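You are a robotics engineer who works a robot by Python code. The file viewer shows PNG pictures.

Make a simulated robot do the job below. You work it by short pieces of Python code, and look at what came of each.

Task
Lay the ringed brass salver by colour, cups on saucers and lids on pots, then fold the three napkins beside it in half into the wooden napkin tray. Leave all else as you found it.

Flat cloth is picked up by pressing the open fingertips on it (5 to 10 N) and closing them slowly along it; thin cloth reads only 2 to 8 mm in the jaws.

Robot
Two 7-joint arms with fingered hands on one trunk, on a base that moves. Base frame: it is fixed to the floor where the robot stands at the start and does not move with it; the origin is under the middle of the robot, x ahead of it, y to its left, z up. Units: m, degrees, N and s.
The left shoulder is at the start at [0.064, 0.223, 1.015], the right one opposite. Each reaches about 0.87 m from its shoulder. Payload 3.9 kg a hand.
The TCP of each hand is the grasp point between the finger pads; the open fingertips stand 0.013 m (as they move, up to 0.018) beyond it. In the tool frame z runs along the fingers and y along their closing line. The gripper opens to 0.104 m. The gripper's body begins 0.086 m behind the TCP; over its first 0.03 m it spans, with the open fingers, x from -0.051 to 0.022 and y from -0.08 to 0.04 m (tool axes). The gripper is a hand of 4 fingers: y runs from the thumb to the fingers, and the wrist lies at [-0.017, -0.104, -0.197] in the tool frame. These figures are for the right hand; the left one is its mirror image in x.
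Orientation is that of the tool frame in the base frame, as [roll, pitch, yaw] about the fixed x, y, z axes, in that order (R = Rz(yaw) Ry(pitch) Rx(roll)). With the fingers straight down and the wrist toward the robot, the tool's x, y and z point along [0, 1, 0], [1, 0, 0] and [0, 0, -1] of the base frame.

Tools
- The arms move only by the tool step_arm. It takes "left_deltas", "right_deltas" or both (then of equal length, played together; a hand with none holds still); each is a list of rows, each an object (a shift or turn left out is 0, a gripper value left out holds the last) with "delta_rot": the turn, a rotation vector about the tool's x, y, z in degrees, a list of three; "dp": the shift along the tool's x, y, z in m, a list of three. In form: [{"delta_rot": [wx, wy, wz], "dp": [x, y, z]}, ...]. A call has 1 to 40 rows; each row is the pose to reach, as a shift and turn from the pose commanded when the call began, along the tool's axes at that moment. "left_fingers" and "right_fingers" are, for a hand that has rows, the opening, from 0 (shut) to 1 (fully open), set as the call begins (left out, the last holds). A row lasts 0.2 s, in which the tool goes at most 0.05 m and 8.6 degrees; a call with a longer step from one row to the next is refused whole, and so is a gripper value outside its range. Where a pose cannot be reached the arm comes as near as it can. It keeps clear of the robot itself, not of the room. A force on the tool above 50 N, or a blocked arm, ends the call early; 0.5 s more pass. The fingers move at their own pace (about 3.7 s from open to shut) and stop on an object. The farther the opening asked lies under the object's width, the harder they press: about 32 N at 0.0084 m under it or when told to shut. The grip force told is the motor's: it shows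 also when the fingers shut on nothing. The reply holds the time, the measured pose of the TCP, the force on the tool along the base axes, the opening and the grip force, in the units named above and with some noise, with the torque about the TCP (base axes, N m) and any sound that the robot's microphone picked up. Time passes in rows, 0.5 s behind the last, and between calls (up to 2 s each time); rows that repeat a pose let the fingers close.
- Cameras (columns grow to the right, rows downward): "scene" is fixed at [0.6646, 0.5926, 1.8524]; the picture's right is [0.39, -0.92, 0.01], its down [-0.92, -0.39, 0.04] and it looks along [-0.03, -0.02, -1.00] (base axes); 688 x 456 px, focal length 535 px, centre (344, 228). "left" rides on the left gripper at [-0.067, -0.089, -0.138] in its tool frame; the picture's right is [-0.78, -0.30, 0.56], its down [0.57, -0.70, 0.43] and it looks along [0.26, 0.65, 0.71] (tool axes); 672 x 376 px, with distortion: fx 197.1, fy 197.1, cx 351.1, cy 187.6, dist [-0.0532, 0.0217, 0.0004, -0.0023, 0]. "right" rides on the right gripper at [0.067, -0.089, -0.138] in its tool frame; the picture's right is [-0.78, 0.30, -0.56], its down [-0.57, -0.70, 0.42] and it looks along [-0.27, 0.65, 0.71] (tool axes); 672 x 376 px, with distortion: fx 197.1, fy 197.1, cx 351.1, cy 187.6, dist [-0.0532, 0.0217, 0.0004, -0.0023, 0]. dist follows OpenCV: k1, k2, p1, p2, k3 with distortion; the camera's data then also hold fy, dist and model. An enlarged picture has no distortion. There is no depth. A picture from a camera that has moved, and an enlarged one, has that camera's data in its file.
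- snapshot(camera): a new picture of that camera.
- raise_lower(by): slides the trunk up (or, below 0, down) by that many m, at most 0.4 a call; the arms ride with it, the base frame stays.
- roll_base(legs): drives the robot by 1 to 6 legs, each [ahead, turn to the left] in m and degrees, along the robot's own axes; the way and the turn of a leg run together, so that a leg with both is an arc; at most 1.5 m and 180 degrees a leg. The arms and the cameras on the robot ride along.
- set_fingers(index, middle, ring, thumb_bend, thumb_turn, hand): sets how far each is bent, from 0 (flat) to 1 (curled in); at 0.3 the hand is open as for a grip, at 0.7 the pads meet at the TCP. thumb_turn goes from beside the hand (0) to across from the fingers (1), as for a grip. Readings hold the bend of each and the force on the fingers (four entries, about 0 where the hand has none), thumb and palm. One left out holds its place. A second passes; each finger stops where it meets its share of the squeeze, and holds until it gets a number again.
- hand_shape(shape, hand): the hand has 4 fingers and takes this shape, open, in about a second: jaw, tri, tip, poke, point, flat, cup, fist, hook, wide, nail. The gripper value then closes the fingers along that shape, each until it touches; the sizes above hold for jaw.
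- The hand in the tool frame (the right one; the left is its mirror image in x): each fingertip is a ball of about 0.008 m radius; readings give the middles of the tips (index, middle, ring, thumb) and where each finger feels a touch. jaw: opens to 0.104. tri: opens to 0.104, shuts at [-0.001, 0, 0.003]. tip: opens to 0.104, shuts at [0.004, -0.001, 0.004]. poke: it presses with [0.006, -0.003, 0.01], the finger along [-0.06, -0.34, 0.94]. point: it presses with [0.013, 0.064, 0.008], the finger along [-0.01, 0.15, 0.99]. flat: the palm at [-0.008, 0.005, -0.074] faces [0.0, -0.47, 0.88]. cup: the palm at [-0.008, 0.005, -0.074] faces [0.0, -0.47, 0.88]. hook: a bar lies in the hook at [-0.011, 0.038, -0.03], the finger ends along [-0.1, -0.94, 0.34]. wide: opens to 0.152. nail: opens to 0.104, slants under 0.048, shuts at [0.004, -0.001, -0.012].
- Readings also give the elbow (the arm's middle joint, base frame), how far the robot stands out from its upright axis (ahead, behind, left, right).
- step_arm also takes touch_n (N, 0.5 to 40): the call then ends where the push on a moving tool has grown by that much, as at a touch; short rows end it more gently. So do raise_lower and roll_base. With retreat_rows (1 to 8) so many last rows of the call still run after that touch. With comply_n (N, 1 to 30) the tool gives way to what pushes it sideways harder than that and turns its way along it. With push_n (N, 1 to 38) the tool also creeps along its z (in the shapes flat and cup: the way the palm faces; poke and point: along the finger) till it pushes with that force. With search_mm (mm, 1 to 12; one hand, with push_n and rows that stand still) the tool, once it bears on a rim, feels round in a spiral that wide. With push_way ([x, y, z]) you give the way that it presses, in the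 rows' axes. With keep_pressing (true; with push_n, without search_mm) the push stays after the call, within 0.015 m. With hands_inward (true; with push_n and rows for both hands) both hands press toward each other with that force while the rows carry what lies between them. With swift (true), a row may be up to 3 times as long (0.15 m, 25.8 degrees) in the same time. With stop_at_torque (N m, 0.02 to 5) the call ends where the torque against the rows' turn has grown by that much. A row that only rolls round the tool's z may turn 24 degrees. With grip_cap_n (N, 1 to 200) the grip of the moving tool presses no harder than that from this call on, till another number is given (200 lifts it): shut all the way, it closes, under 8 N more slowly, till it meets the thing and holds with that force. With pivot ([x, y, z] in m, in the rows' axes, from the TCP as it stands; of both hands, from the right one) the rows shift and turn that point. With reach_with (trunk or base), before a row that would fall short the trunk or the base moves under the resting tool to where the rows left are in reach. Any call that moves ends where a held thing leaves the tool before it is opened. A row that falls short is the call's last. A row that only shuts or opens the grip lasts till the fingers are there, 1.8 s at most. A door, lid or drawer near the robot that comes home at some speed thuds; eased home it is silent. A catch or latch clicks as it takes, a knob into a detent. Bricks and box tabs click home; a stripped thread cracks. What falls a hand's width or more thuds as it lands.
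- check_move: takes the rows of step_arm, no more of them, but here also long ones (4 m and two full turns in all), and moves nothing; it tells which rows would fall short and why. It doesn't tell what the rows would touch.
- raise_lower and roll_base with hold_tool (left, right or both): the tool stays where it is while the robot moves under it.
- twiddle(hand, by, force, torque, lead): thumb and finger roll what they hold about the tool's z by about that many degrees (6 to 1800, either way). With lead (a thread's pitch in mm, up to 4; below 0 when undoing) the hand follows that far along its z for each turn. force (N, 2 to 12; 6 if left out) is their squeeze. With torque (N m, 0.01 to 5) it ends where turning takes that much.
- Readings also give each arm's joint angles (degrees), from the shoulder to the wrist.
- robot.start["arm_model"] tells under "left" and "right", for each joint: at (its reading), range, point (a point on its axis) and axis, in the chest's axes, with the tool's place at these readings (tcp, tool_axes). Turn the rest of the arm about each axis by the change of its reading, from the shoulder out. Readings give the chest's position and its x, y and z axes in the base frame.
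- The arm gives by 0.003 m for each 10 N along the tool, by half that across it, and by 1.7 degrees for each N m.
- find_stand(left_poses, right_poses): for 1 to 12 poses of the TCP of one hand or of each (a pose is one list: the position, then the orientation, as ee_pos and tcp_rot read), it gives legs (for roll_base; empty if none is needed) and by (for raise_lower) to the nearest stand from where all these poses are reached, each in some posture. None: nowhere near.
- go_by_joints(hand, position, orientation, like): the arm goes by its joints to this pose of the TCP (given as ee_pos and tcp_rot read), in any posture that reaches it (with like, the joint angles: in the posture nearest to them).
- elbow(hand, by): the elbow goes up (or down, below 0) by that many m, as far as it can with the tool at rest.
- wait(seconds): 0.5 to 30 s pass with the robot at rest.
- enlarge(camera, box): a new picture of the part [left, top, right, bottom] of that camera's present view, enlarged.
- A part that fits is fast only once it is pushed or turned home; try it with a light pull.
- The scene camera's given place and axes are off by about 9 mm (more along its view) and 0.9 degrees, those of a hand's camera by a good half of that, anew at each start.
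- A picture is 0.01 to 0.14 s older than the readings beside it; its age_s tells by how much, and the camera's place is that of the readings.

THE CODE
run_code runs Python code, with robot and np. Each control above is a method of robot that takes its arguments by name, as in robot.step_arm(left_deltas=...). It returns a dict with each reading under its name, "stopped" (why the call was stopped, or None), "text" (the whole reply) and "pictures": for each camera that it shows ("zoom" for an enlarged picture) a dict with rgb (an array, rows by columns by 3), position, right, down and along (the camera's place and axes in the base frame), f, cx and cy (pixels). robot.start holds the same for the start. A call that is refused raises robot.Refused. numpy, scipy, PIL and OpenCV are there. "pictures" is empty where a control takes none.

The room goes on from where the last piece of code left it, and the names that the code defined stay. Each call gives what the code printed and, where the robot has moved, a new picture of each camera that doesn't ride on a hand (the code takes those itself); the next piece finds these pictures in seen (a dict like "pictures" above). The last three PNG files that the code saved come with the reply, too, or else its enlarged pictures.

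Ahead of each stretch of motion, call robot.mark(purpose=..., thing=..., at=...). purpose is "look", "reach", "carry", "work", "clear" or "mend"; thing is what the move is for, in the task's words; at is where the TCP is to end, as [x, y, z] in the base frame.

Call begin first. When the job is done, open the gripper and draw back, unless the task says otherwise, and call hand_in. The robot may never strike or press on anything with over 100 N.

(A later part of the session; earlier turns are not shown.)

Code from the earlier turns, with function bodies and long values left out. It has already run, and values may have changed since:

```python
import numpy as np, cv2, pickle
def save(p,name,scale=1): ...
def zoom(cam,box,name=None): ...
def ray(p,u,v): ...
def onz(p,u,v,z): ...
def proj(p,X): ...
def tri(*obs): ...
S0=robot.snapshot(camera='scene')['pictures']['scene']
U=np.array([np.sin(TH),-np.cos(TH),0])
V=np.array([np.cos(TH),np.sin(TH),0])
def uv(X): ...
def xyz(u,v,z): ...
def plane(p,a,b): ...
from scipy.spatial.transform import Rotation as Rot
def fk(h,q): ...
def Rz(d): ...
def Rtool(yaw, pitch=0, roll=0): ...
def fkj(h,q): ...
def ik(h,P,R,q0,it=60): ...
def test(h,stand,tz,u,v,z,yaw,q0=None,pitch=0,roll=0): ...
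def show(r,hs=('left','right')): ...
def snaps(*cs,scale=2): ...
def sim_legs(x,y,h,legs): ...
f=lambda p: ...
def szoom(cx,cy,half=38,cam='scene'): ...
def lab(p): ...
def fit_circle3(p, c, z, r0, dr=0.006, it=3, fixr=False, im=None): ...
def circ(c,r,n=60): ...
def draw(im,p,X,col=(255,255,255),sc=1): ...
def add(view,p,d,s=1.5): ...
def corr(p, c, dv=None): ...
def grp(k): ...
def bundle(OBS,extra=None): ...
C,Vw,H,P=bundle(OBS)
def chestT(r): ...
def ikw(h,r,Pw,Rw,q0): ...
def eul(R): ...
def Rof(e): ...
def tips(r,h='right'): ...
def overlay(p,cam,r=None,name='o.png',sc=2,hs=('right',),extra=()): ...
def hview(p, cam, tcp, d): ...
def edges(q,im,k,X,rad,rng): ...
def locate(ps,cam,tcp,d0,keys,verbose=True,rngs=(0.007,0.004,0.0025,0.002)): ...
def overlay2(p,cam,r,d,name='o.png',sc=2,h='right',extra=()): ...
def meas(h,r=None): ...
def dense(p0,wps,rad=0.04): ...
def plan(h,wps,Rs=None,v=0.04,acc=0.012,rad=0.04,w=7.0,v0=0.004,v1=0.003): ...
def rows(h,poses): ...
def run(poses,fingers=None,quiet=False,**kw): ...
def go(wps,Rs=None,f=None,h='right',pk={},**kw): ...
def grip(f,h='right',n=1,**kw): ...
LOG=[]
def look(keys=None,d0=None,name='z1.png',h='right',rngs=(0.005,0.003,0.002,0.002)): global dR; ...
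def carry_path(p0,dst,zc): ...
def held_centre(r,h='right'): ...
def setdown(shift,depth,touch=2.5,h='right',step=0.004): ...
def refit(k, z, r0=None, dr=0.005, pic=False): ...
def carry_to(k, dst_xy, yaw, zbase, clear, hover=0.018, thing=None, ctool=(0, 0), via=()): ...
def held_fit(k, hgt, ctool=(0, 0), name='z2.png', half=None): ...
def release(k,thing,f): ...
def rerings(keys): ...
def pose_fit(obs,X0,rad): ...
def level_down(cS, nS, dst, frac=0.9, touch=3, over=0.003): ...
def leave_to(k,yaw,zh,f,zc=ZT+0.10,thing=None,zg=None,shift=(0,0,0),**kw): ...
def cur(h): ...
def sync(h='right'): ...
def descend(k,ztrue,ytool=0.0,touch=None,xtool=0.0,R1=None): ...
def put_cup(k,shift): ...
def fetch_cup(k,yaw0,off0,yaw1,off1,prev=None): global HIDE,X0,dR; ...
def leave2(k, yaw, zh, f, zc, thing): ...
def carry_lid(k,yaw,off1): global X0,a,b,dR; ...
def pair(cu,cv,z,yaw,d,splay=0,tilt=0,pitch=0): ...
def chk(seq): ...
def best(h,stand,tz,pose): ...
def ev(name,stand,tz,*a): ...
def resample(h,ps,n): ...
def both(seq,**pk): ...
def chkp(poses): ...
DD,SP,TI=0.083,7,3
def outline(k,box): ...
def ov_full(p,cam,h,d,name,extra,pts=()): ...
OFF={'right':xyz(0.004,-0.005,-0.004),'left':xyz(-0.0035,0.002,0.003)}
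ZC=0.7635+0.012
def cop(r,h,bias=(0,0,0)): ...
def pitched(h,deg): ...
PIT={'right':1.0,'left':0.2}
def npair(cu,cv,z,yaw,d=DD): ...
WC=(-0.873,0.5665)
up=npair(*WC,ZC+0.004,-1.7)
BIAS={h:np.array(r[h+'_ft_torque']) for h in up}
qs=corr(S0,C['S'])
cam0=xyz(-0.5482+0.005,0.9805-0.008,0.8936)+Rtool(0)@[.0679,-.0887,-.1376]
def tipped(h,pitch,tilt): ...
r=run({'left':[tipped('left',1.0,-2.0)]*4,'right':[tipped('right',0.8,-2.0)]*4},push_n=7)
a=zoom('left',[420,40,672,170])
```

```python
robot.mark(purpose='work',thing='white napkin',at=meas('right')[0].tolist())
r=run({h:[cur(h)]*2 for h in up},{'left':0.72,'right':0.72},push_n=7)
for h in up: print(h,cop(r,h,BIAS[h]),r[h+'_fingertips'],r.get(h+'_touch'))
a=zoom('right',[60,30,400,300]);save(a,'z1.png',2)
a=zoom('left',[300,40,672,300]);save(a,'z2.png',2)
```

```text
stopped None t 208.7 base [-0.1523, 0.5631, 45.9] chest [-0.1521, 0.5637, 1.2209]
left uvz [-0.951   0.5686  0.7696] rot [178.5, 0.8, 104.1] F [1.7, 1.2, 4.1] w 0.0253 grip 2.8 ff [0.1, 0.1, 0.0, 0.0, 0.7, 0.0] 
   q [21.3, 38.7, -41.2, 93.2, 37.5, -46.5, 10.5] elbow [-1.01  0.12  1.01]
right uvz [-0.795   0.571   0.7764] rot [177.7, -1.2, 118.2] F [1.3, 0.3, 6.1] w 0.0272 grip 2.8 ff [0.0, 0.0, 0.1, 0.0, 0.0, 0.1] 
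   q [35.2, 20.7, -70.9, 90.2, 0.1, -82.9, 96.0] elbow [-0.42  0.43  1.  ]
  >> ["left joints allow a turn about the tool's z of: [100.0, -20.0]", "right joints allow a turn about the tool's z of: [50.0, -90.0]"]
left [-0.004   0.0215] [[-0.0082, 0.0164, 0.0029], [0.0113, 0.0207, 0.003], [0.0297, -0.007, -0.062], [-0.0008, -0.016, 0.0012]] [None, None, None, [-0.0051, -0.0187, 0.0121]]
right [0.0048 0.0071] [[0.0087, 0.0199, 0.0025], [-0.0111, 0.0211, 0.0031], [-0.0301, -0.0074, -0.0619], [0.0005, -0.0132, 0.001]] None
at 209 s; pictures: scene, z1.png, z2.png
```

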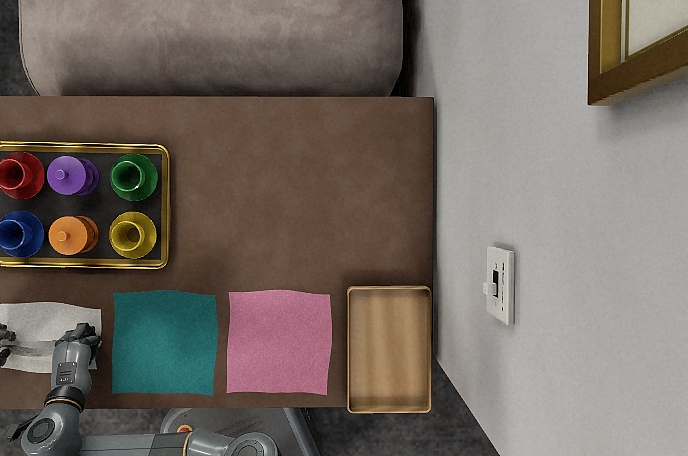

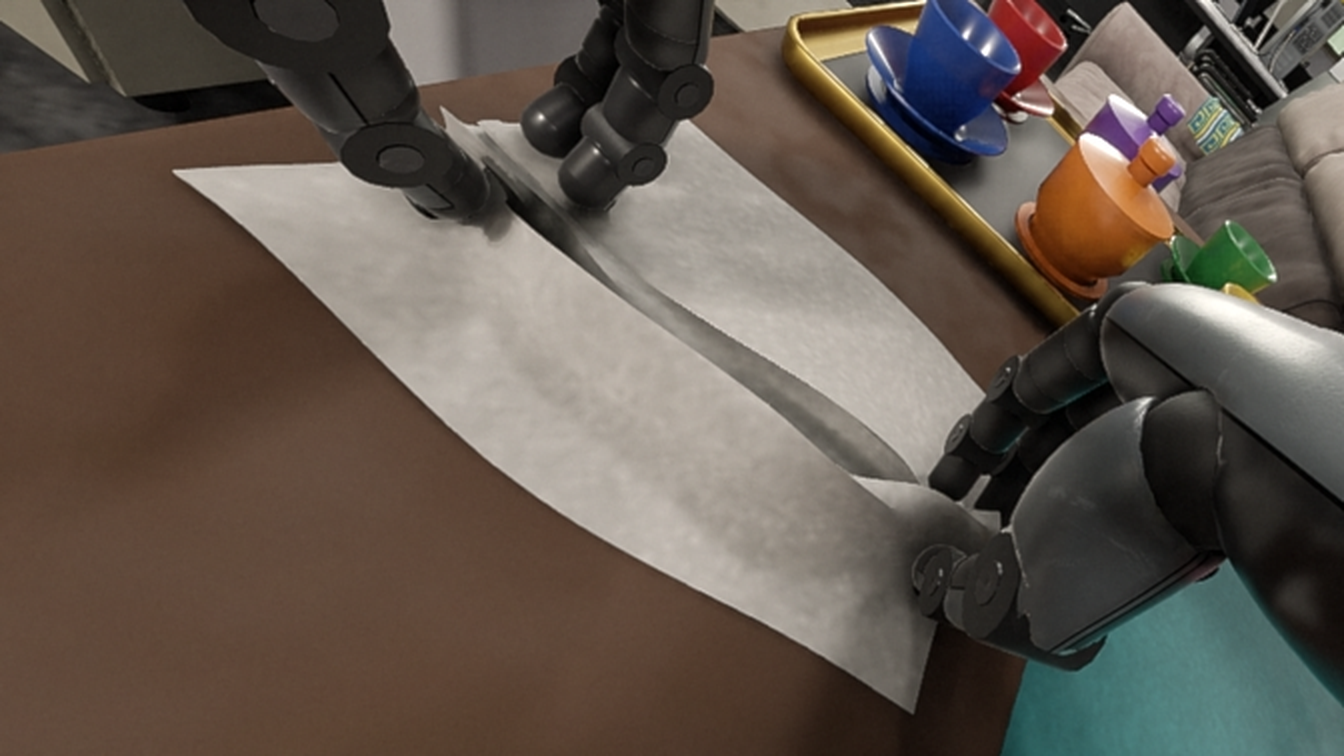

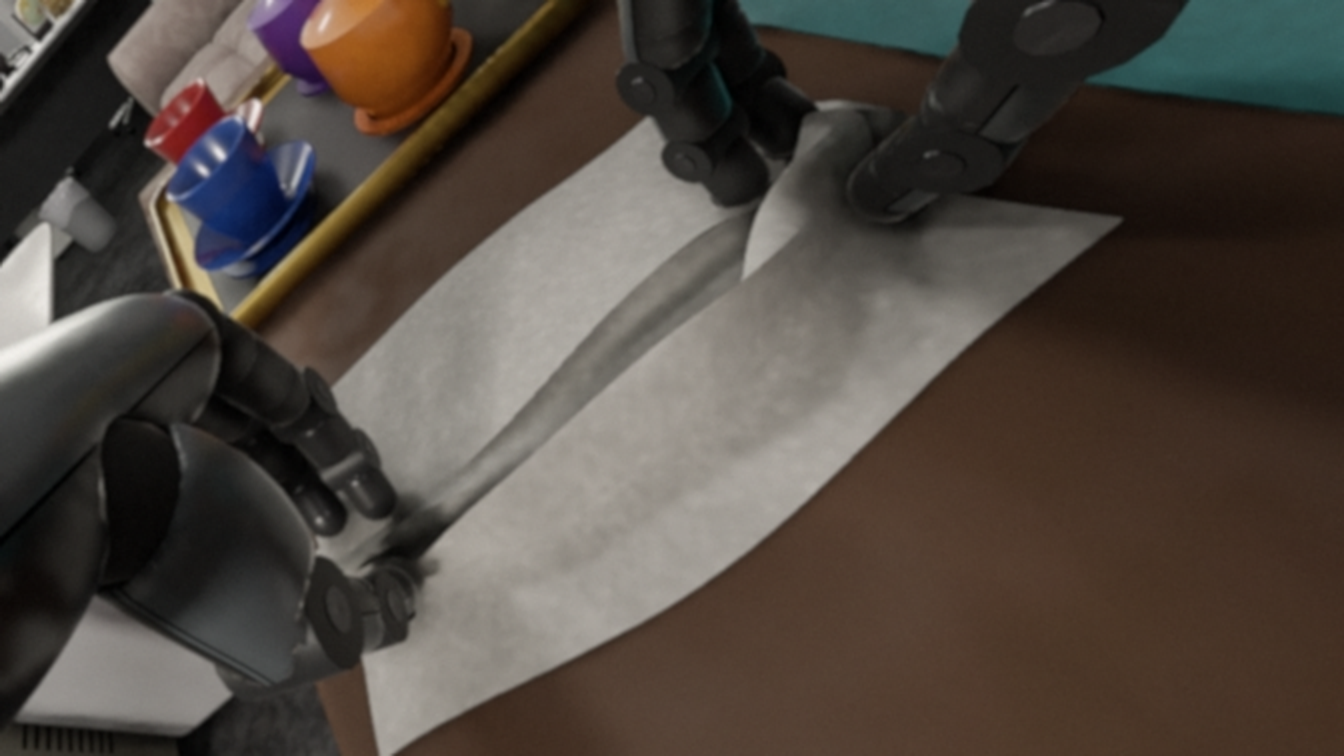

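```python
robot.mark(purpose='mend',thing='white napkin',at=(meas('right')[0]+[0,0,0.012]).tolist())
def lifted(h,dzs): p,R=cur(h);return [(p+[0,0,dz],R) for dz in dzs]
r=run({h:lifted(h,[0.001,0.002,0.003,0.004,0.006,0.008,0.010,0.012]) for h in up},{'left':0.6,'right':0.6})
a=zoom('right',[60,30,400,330]);save(a,'z1.png',2)
a=zoom('left',[300,40,672,330]);save(a,'z2.png',2)
b=zoom('scene',[0,280,150,410]);save(b,'z3.png',1.5)
```

```text
stopped None t 211.2 base [-0.1524, 0.563, 46.0] chest [-0.1519, 0.5645, 1.221]
left uvz [-0.952   0.5667  0.7785] rot [178.8, 0.9, 104.2] F [-0.4, -0.2, 0.1] w 0.063 grip 0.0 ff [0.1, 0.0, 0.1, 0.0, 0.0, 0.0] 
   q [21.4, 39.5, -40.7, 94.9, 37.9, -47.9, 11.0] elbow [-1.01  0.11  1.01]
right uvz [-0.7946  0.5693  0.7848] rot [178.1, -1.0, 118.1] F [0.2, 0.1, -0.5] w 0.063 grip 0.1 ff [0.1, 0.0, 0.0, 0.0, 0.1, 0.0] 
   q [35.2, 21.0, -70.2, 91.8, 0.6, -84.4, 95.1] elbow [-0.42  0.43  1.  ]
  >> ["left joints allow a turn about the tool's z of: [100.0, -20.0]", "right joints allow a turn about the tool's z of: [50.0, -90.0]"]
at 211 s; pictures: scene, z1.png, z2.png, z3.png
```

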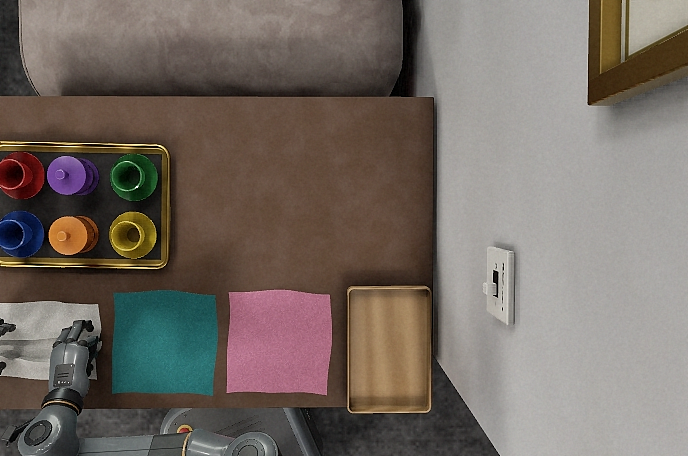

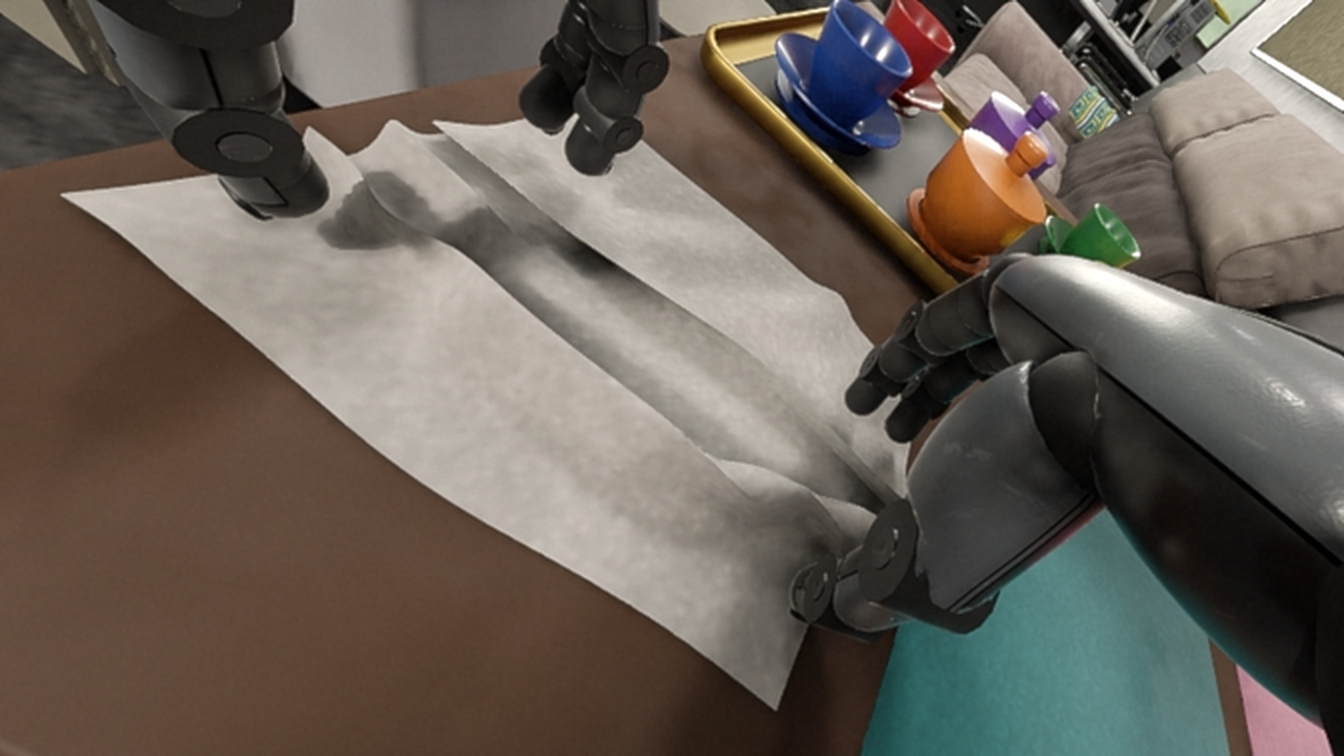

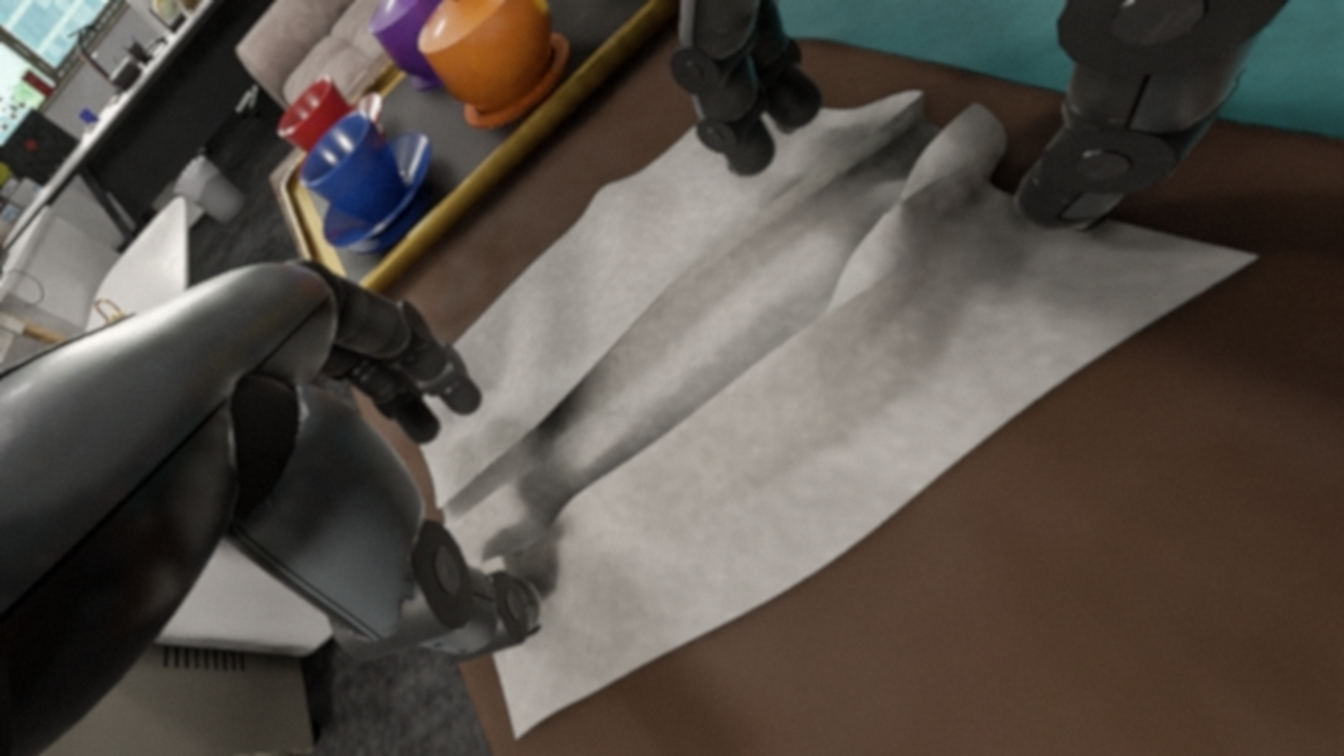

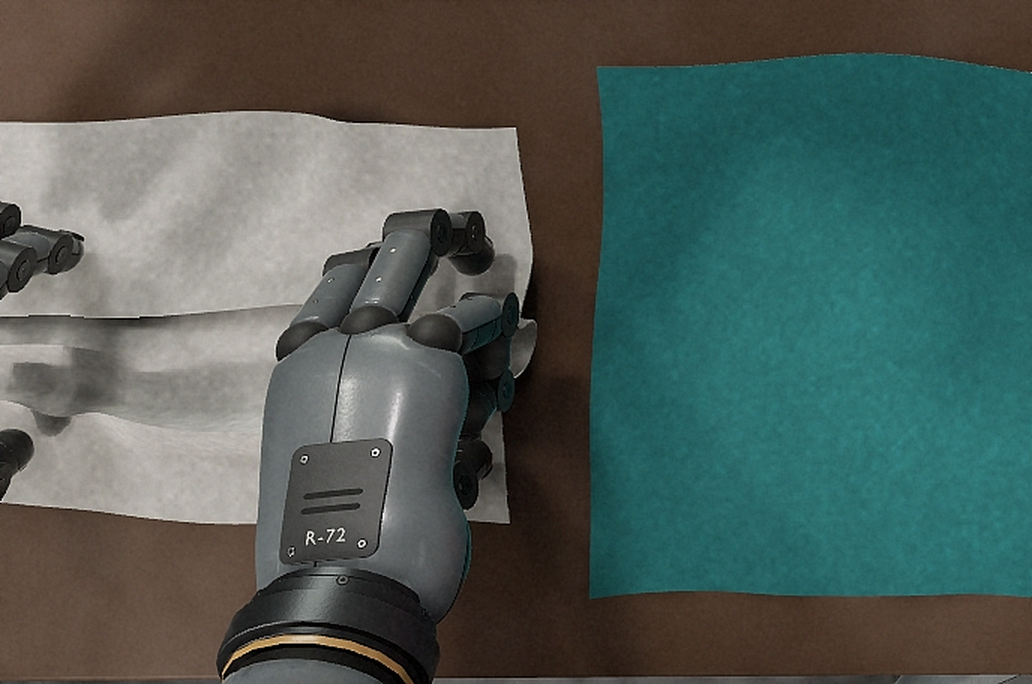

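```python
robot.mark(purpose='mend',thing='white napkin',at=(meas('right')[0]-[0,0,0.008]).tolist())
def lowered(h,dzs,pitch):
    p,R=cur(h);return [(p-[0,0,dz],R@Rot.from_euler('x',-pitch*(i+1)/len(dzs),degrees=True).as_matrix()) for i,dz in enumerate(dzs)]
r=run({h:lowered(h,[0.003,0.005],-0.7) for h in up},quiet=True)
r=run({h:[cur(h)]*3 for h in up},push_n=5)
for h in up: print(h,cop(r,h,BIAS[h]))
def slide(h,dv,n,pitch):
    p,R=cur(h);return [(p+V*dv*(i+1)/n,R@Rot.from_euler('x',-pitch*(i+1)/n,degrees=True).as_matrix()) for i in range(n)]
r=run({h:slide(h,-0.004,9,0.7) for h in up},{'left':1,'right':1},push_n=5)
for h in up: print(h,cop(r,h,BIAS[h]),r[h+'_fingertips'])
a=zoom('right',[30,30,400,376]);save(a,'z1.png',2)
b=zoom('scene',[0,280,150,410]);save(b,'z3.png',1.5)
```

```text
>> ["left joints allow a turn about the tool's z of: [100.0, -20.0]", "right joints allow a turn about the tool's z of: [50.0, -90.0]"]
stopped None t 212.8 base [-0.1524, 0.563, 46.0] chest [-0.1528, 0.5635, 1.221]
left uvz [-0.9522  0.5673  0.7702] rot [179.3, 0.9, 104.2] F [-0.1, 0.0, 4.5] w 0.063 grip 0.1 ff [0.0, 0.0, 0.0, 0.0, 0.4, 0.0] 
   q [21.8, 38.7, -41.3, 93.1, 38.0, -47.4, 10.4] elbow [-1.01  0.12  1.01]
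right uvz [-0.7948  0.5692  0.7778] rot [178.9, -1.1, 118.1] F [0.3, -0.2, 6.0] w 0.0634 grip 0.0 ff [0.0, 0.1, 0.0, 0.0, 0.0, 0.1] 
   q [35.0, 20.6, -70.0, 90.4, 1.2, -83.2, 95.0] elbow [-0.42  0.43  1.  ]
  >> ["left joints allow a turn about the tool's z of: [90.0, -20.0]", "right joints allow a turn about the tool's z of: [50.0, -90.0]"]
left [ 0.0022 -0.045 ]
right [-0.007  -0.0214]
stopped None t 215.1 base [-0.1524, 0.563, 46.0] chest [-0.1526, 0.5636, 1.2209]
left uvz [-0.9515  0.5631  0.7682] rot [178.9, 0.8, 104.2] F [0.7, -0.1, 5.6] w 0.103 grip 0.0 ff [0.0, 0.0, 0.0, 0.0, 0.2, 0.1] 
   q [20.7, 39.0, -41.1, 93.9, 37.4, -46.8, 10.7] elbow [-1.01  0.11  1.01]
right uvz [-0.795   0.567   0.7757] rot [177.9, -1.1, 118.1] F [2.1, 1.0, 7.1] w 0.0979 grip 0.0 ff [0.1, 0.0, 0.1, 0.0, 0.1, 0.0] 
   q [34.6, 20.3, -70.7, 90.3, -0.3, -83.3, 95.7] elbow [-0.42  0.42  1.  ]
  >> ["left joints allow a turn about the tool's z of: [100.0, -20.0]", "right joints allow a turn about the tool's z of: [50.0, -90.0]"]
left [ 0.0062 -0.0092] [[-0.0123, 0.0572, 0.0029], [0.0112, 0.0616, 0.0042], [0.0296, -0.0065, -0.0536], [0.0, -0.0608, 0.0012]]
right [-0.0097  0.0116] [[0.0125, 0.0588, 0.0033], [-0.0106, 0.0596, 0.0047], [-0.0302, -0.0064, -0.0532], [0.0, -0.0596, 0.0006]]
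at 216 s; pictures: scene, z1.png, z3.png
```

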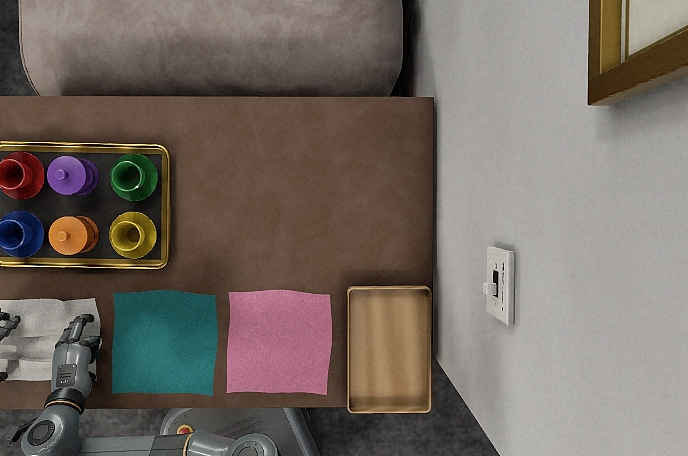

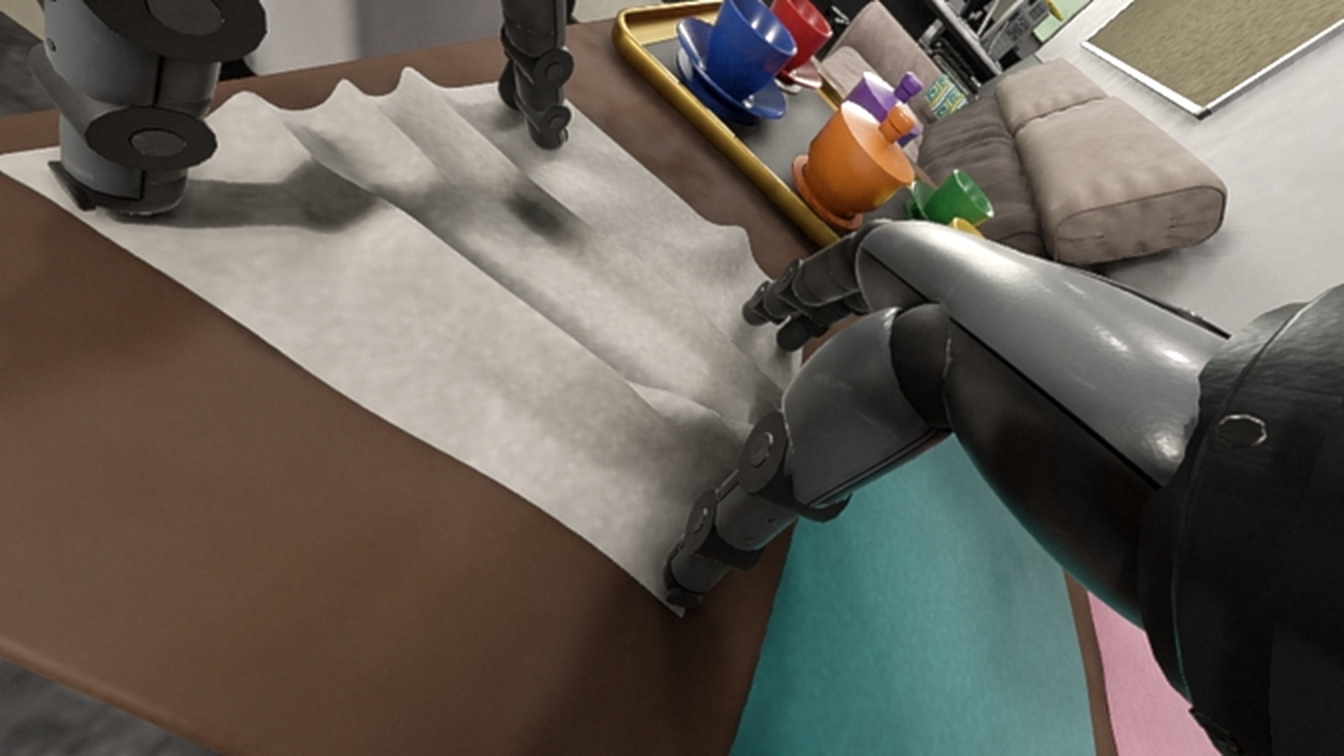

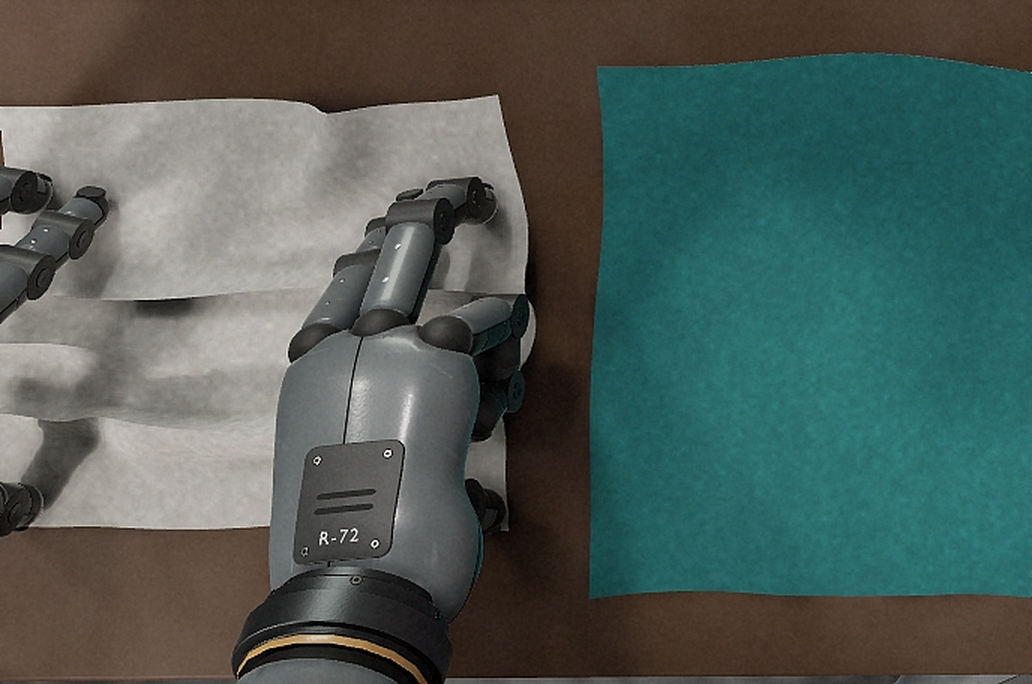

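```python
a=zoom('right',[120,55,250,130]);save(a,'z1.png',2.4);A1=a
a=zoom('left',[460,50,640,150]);save(a,'z2.png',2.4);A2=a
qs=corr(S0,C['S'])
for px in [(497,247),(515,252),(497,318),(515,325)]:
    o,d=ray(qs,*px);print(px,uv(o+d*(-0.07-o@U)/(d@U)))
```

```text
(497, 247) [-0.07    0.7914  1.1441]
(515, 252) [-0.07    0.7906  1.2166]
(497, 318) [-0.07    0.6963  1.1465]
(515, 325) [-0.07    0.7027  1.2189]
at 216 s; pictures: z1.png, z2.png
```

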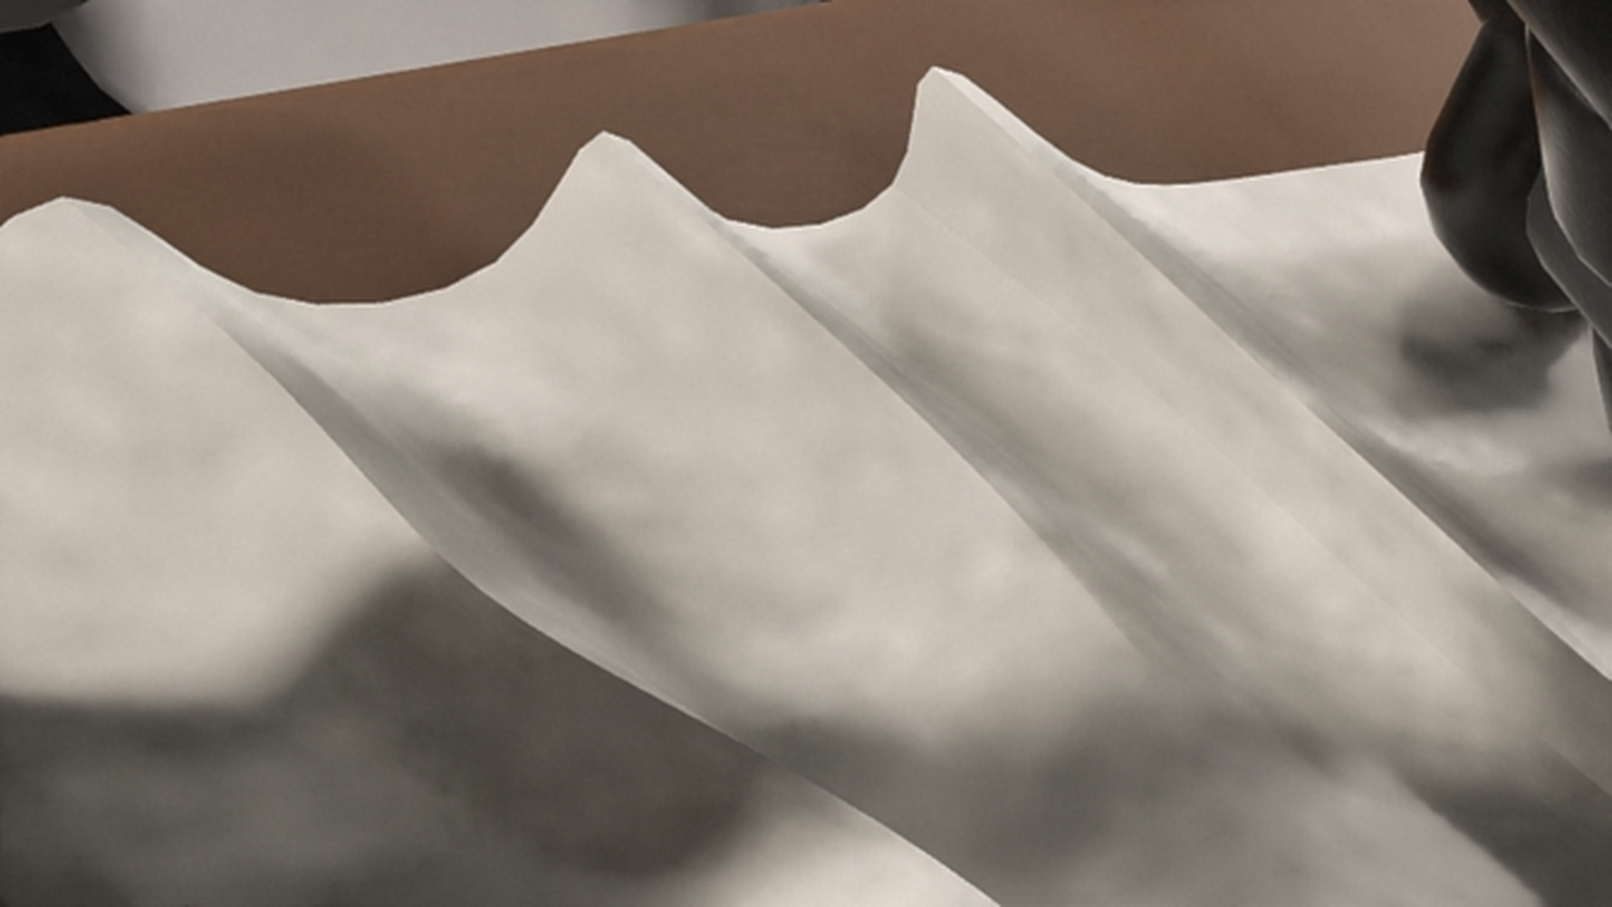

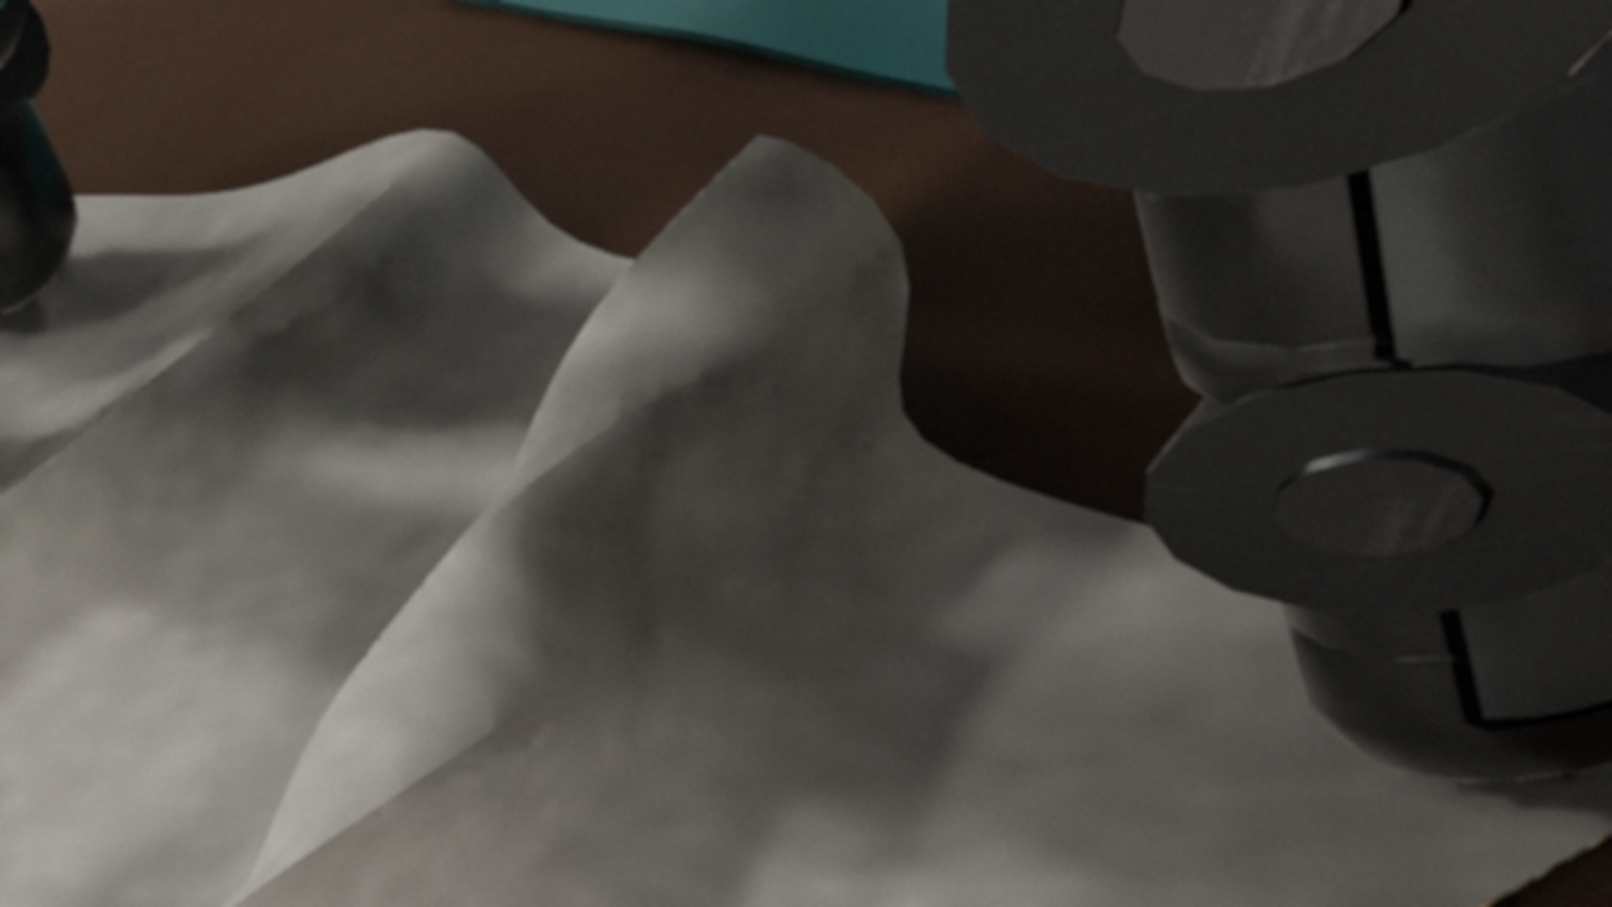

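```python
def drag(h,dv,n,pitch,dz=0):
    p,R=cur(h);R1=R@Rot.from_euler('x',-pitch,degrees=True).as_matrix();piv=np.array([0,-0.06,0.01])
    p1=p+R@piv-R1@piv
    return [(p1+V*dv*i/n+[0,0,dz],R1) for i in range(n+1)]
r=run({h:drag(h,-0.018,6,1.6,0.0007) for h in up},push_n=3.5)
for h in up: print(h,cop(r,h,BIAS[h]),r[h+'_fingertips'])
a=zoom('right',[0,30,400,376]);save(a,'z1.png',2)
b=zoom('scene',[0,280,150,410]);save(b,'z3.png',1.5)
```

```text
stopped None t 217.5 base [-0.1524, 0.563, 46.0] chest [-0.1519, 0.564, 1.2209]
left uvz [-0.9521  0.5447  0.7697] rot [177.6, 1.1, 104.2] F [2.5, 0.4, 3.9] w 0.1027 grip 0.1 ff [0.0, 0.1, 0.0, 0.1, 0.2, 0.1] 
   q [16.8, 41.3, -39.9, 98.2, 36.4, -45.4, 11.1] elbow [-1.01  0.09  1.01]
right uvz [-0.7942  0.5469  0.7758] rot [176.8, -1.0, 118.3] F [0.5, 0.8, 1.6] w 0.0982 grip 0.0 ff [0.1, 0.1, 0.1, 0.1, 0.2, 0.0] 
   q [33.0, 19.9, -72.2, 92.5, -3.4, -85.5, 97.3] elbow [-0.42  0.42  0.99]
  >> ["left joints allow a turn about the tool's z of: [180.0, -20.0]", "right joints allow a turn about the tool's z of: [50.0, -90.0]"]
left [ 0.0027 -0.068 ] [[-0.0123, 0.0572, 0.0029], [0.0112, 0.0603, 0.0035], [0.0296, -0.0065, -0.0536], [0.0003, -0.0603, 0.0011]]
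right [ 0.0126 -0.0755] [[0.0125, 0.0588, 0.0033], [-0.0111, 0.0586, 0.0041], [-0.0302, -0.0064, -0.0532], [-0.0001, -0.063, 0.0001]]
at 218 s; pictures: scene, z1.png, z3.png
```

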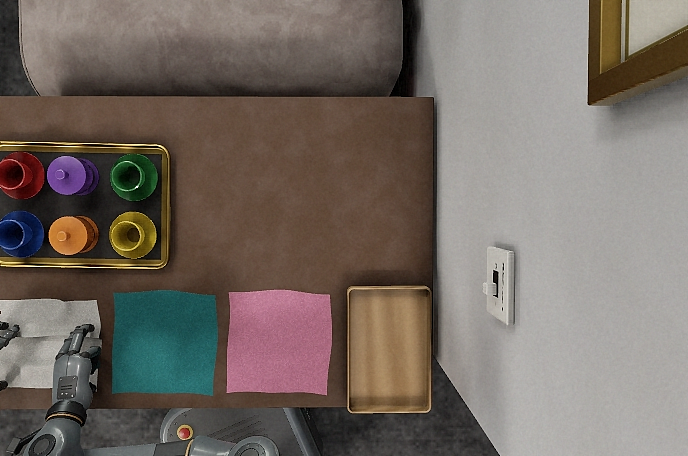

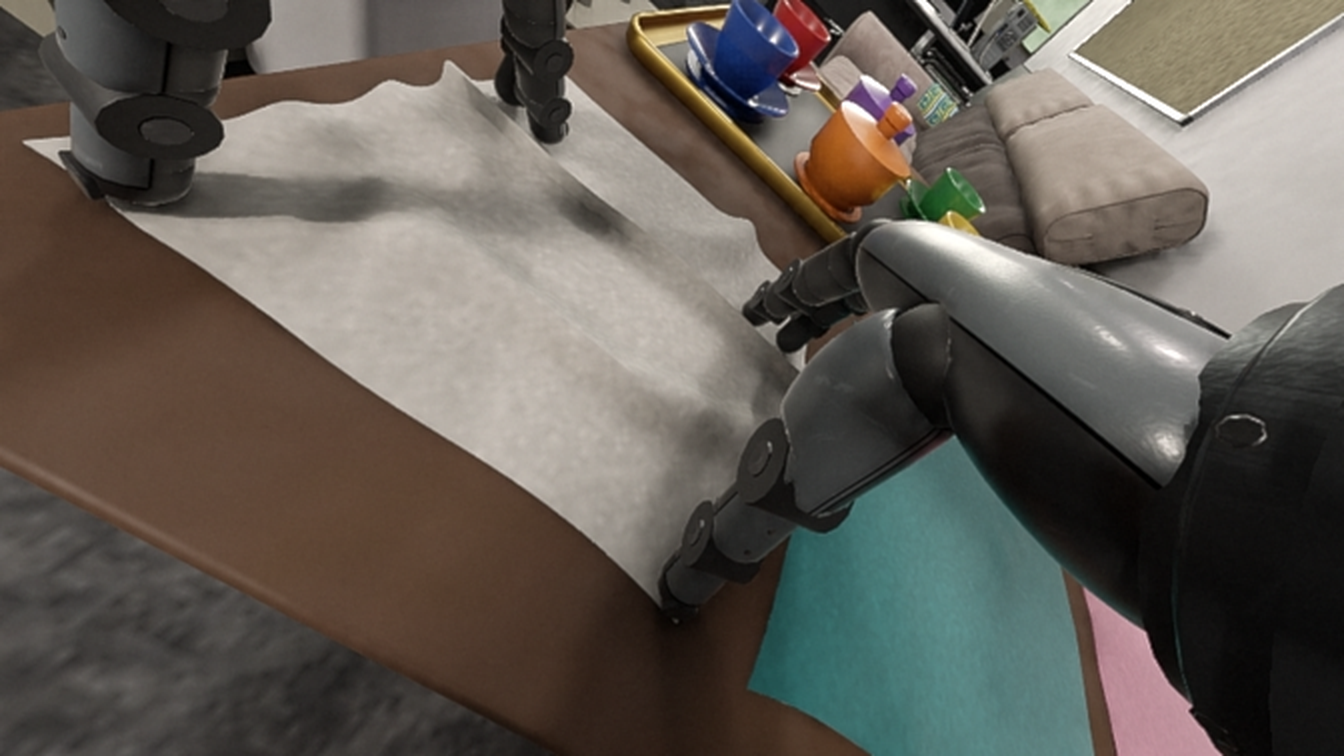

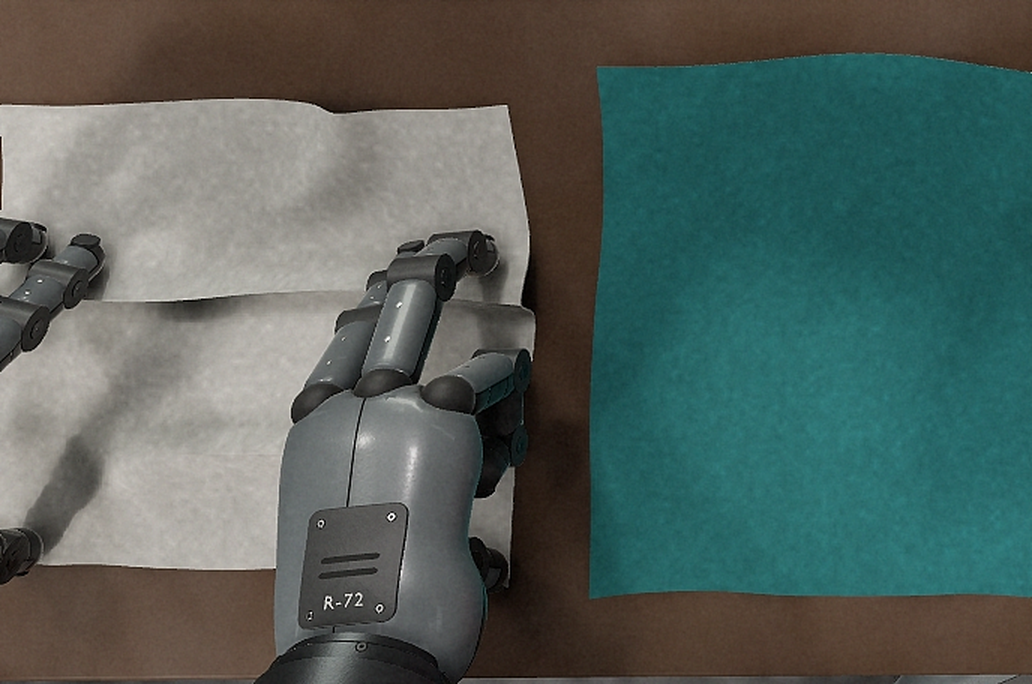

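```python
r=run({h:drag(h,-0.027,8,0.5,0.0) for h in up},push_n=3.5)
for h in up: print(h,cop(r,h,BIAS[h]),r[h+'_fingertips'])
a=zoom('right',[0,30,400,376]);save(a,'z1.png',2)
a=zoom('left',[300,30,672,376]);save(a,'z2.png',2)
b=zoom('scene',[0,280,150,410]);save(b,'z3.png',1.5)
```

```text
stopped None t 219.8 base [-0.1524, 0.563, 46.0] chest [-0.1517, 0.5638, 1.221]
left uvz [-0.9518  0.5177  0.7704] rot [177.2, 0.9, 104.2] F [2.4, 0.2, 4.5] w 0.0986 grip 0.0 ff [0.1, 0.0, 0.0, 0.0, 0.2, 0.0] 
   q [11.9, 44.1, -38.5, 103.5, 34.7, -44.7, 12.1] elbow [-1.01  0.06  1.01]
right uvz [-0.7942  0.5212  0.7749] rot [176.4, -1.0, 118.2] F [3.3, 1.3, 5.3] w 0.0976 grip 0.0 ff [0.1, 0.0, 0.0, 0.0, 0.4, 0.0] 
   q [31.1, 18.9, -73.8, 94.5, -6.0, -88.1, 98.6] elbow [-0.42  0.41  0.98]
  >> ["left joints allow a turn about the tool's z of: [190.0, -20.0]", "right joints allow a turn about the tool's z of: [50.0, -100.0]"]
left [-0.0009 -0.0618] [[-0.0123, 0.0572, 0.0029], [0.0112, 0.0603, 0.0035], [0.0296, -0.0065, -0.0536], [0.0003, -0.0603, 0.0011]]
right [ 0.0008 -0.0636] [[0.0125, 0.0588, 0.0033], [-0.0109, 0.0599, 0.0041], [-0.0302, -0.0064, -0.0532], [0.0002, -0.0618, -0.001]]
at 221 s; pictures: scene, z1.png, z2.png, z3.png
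```

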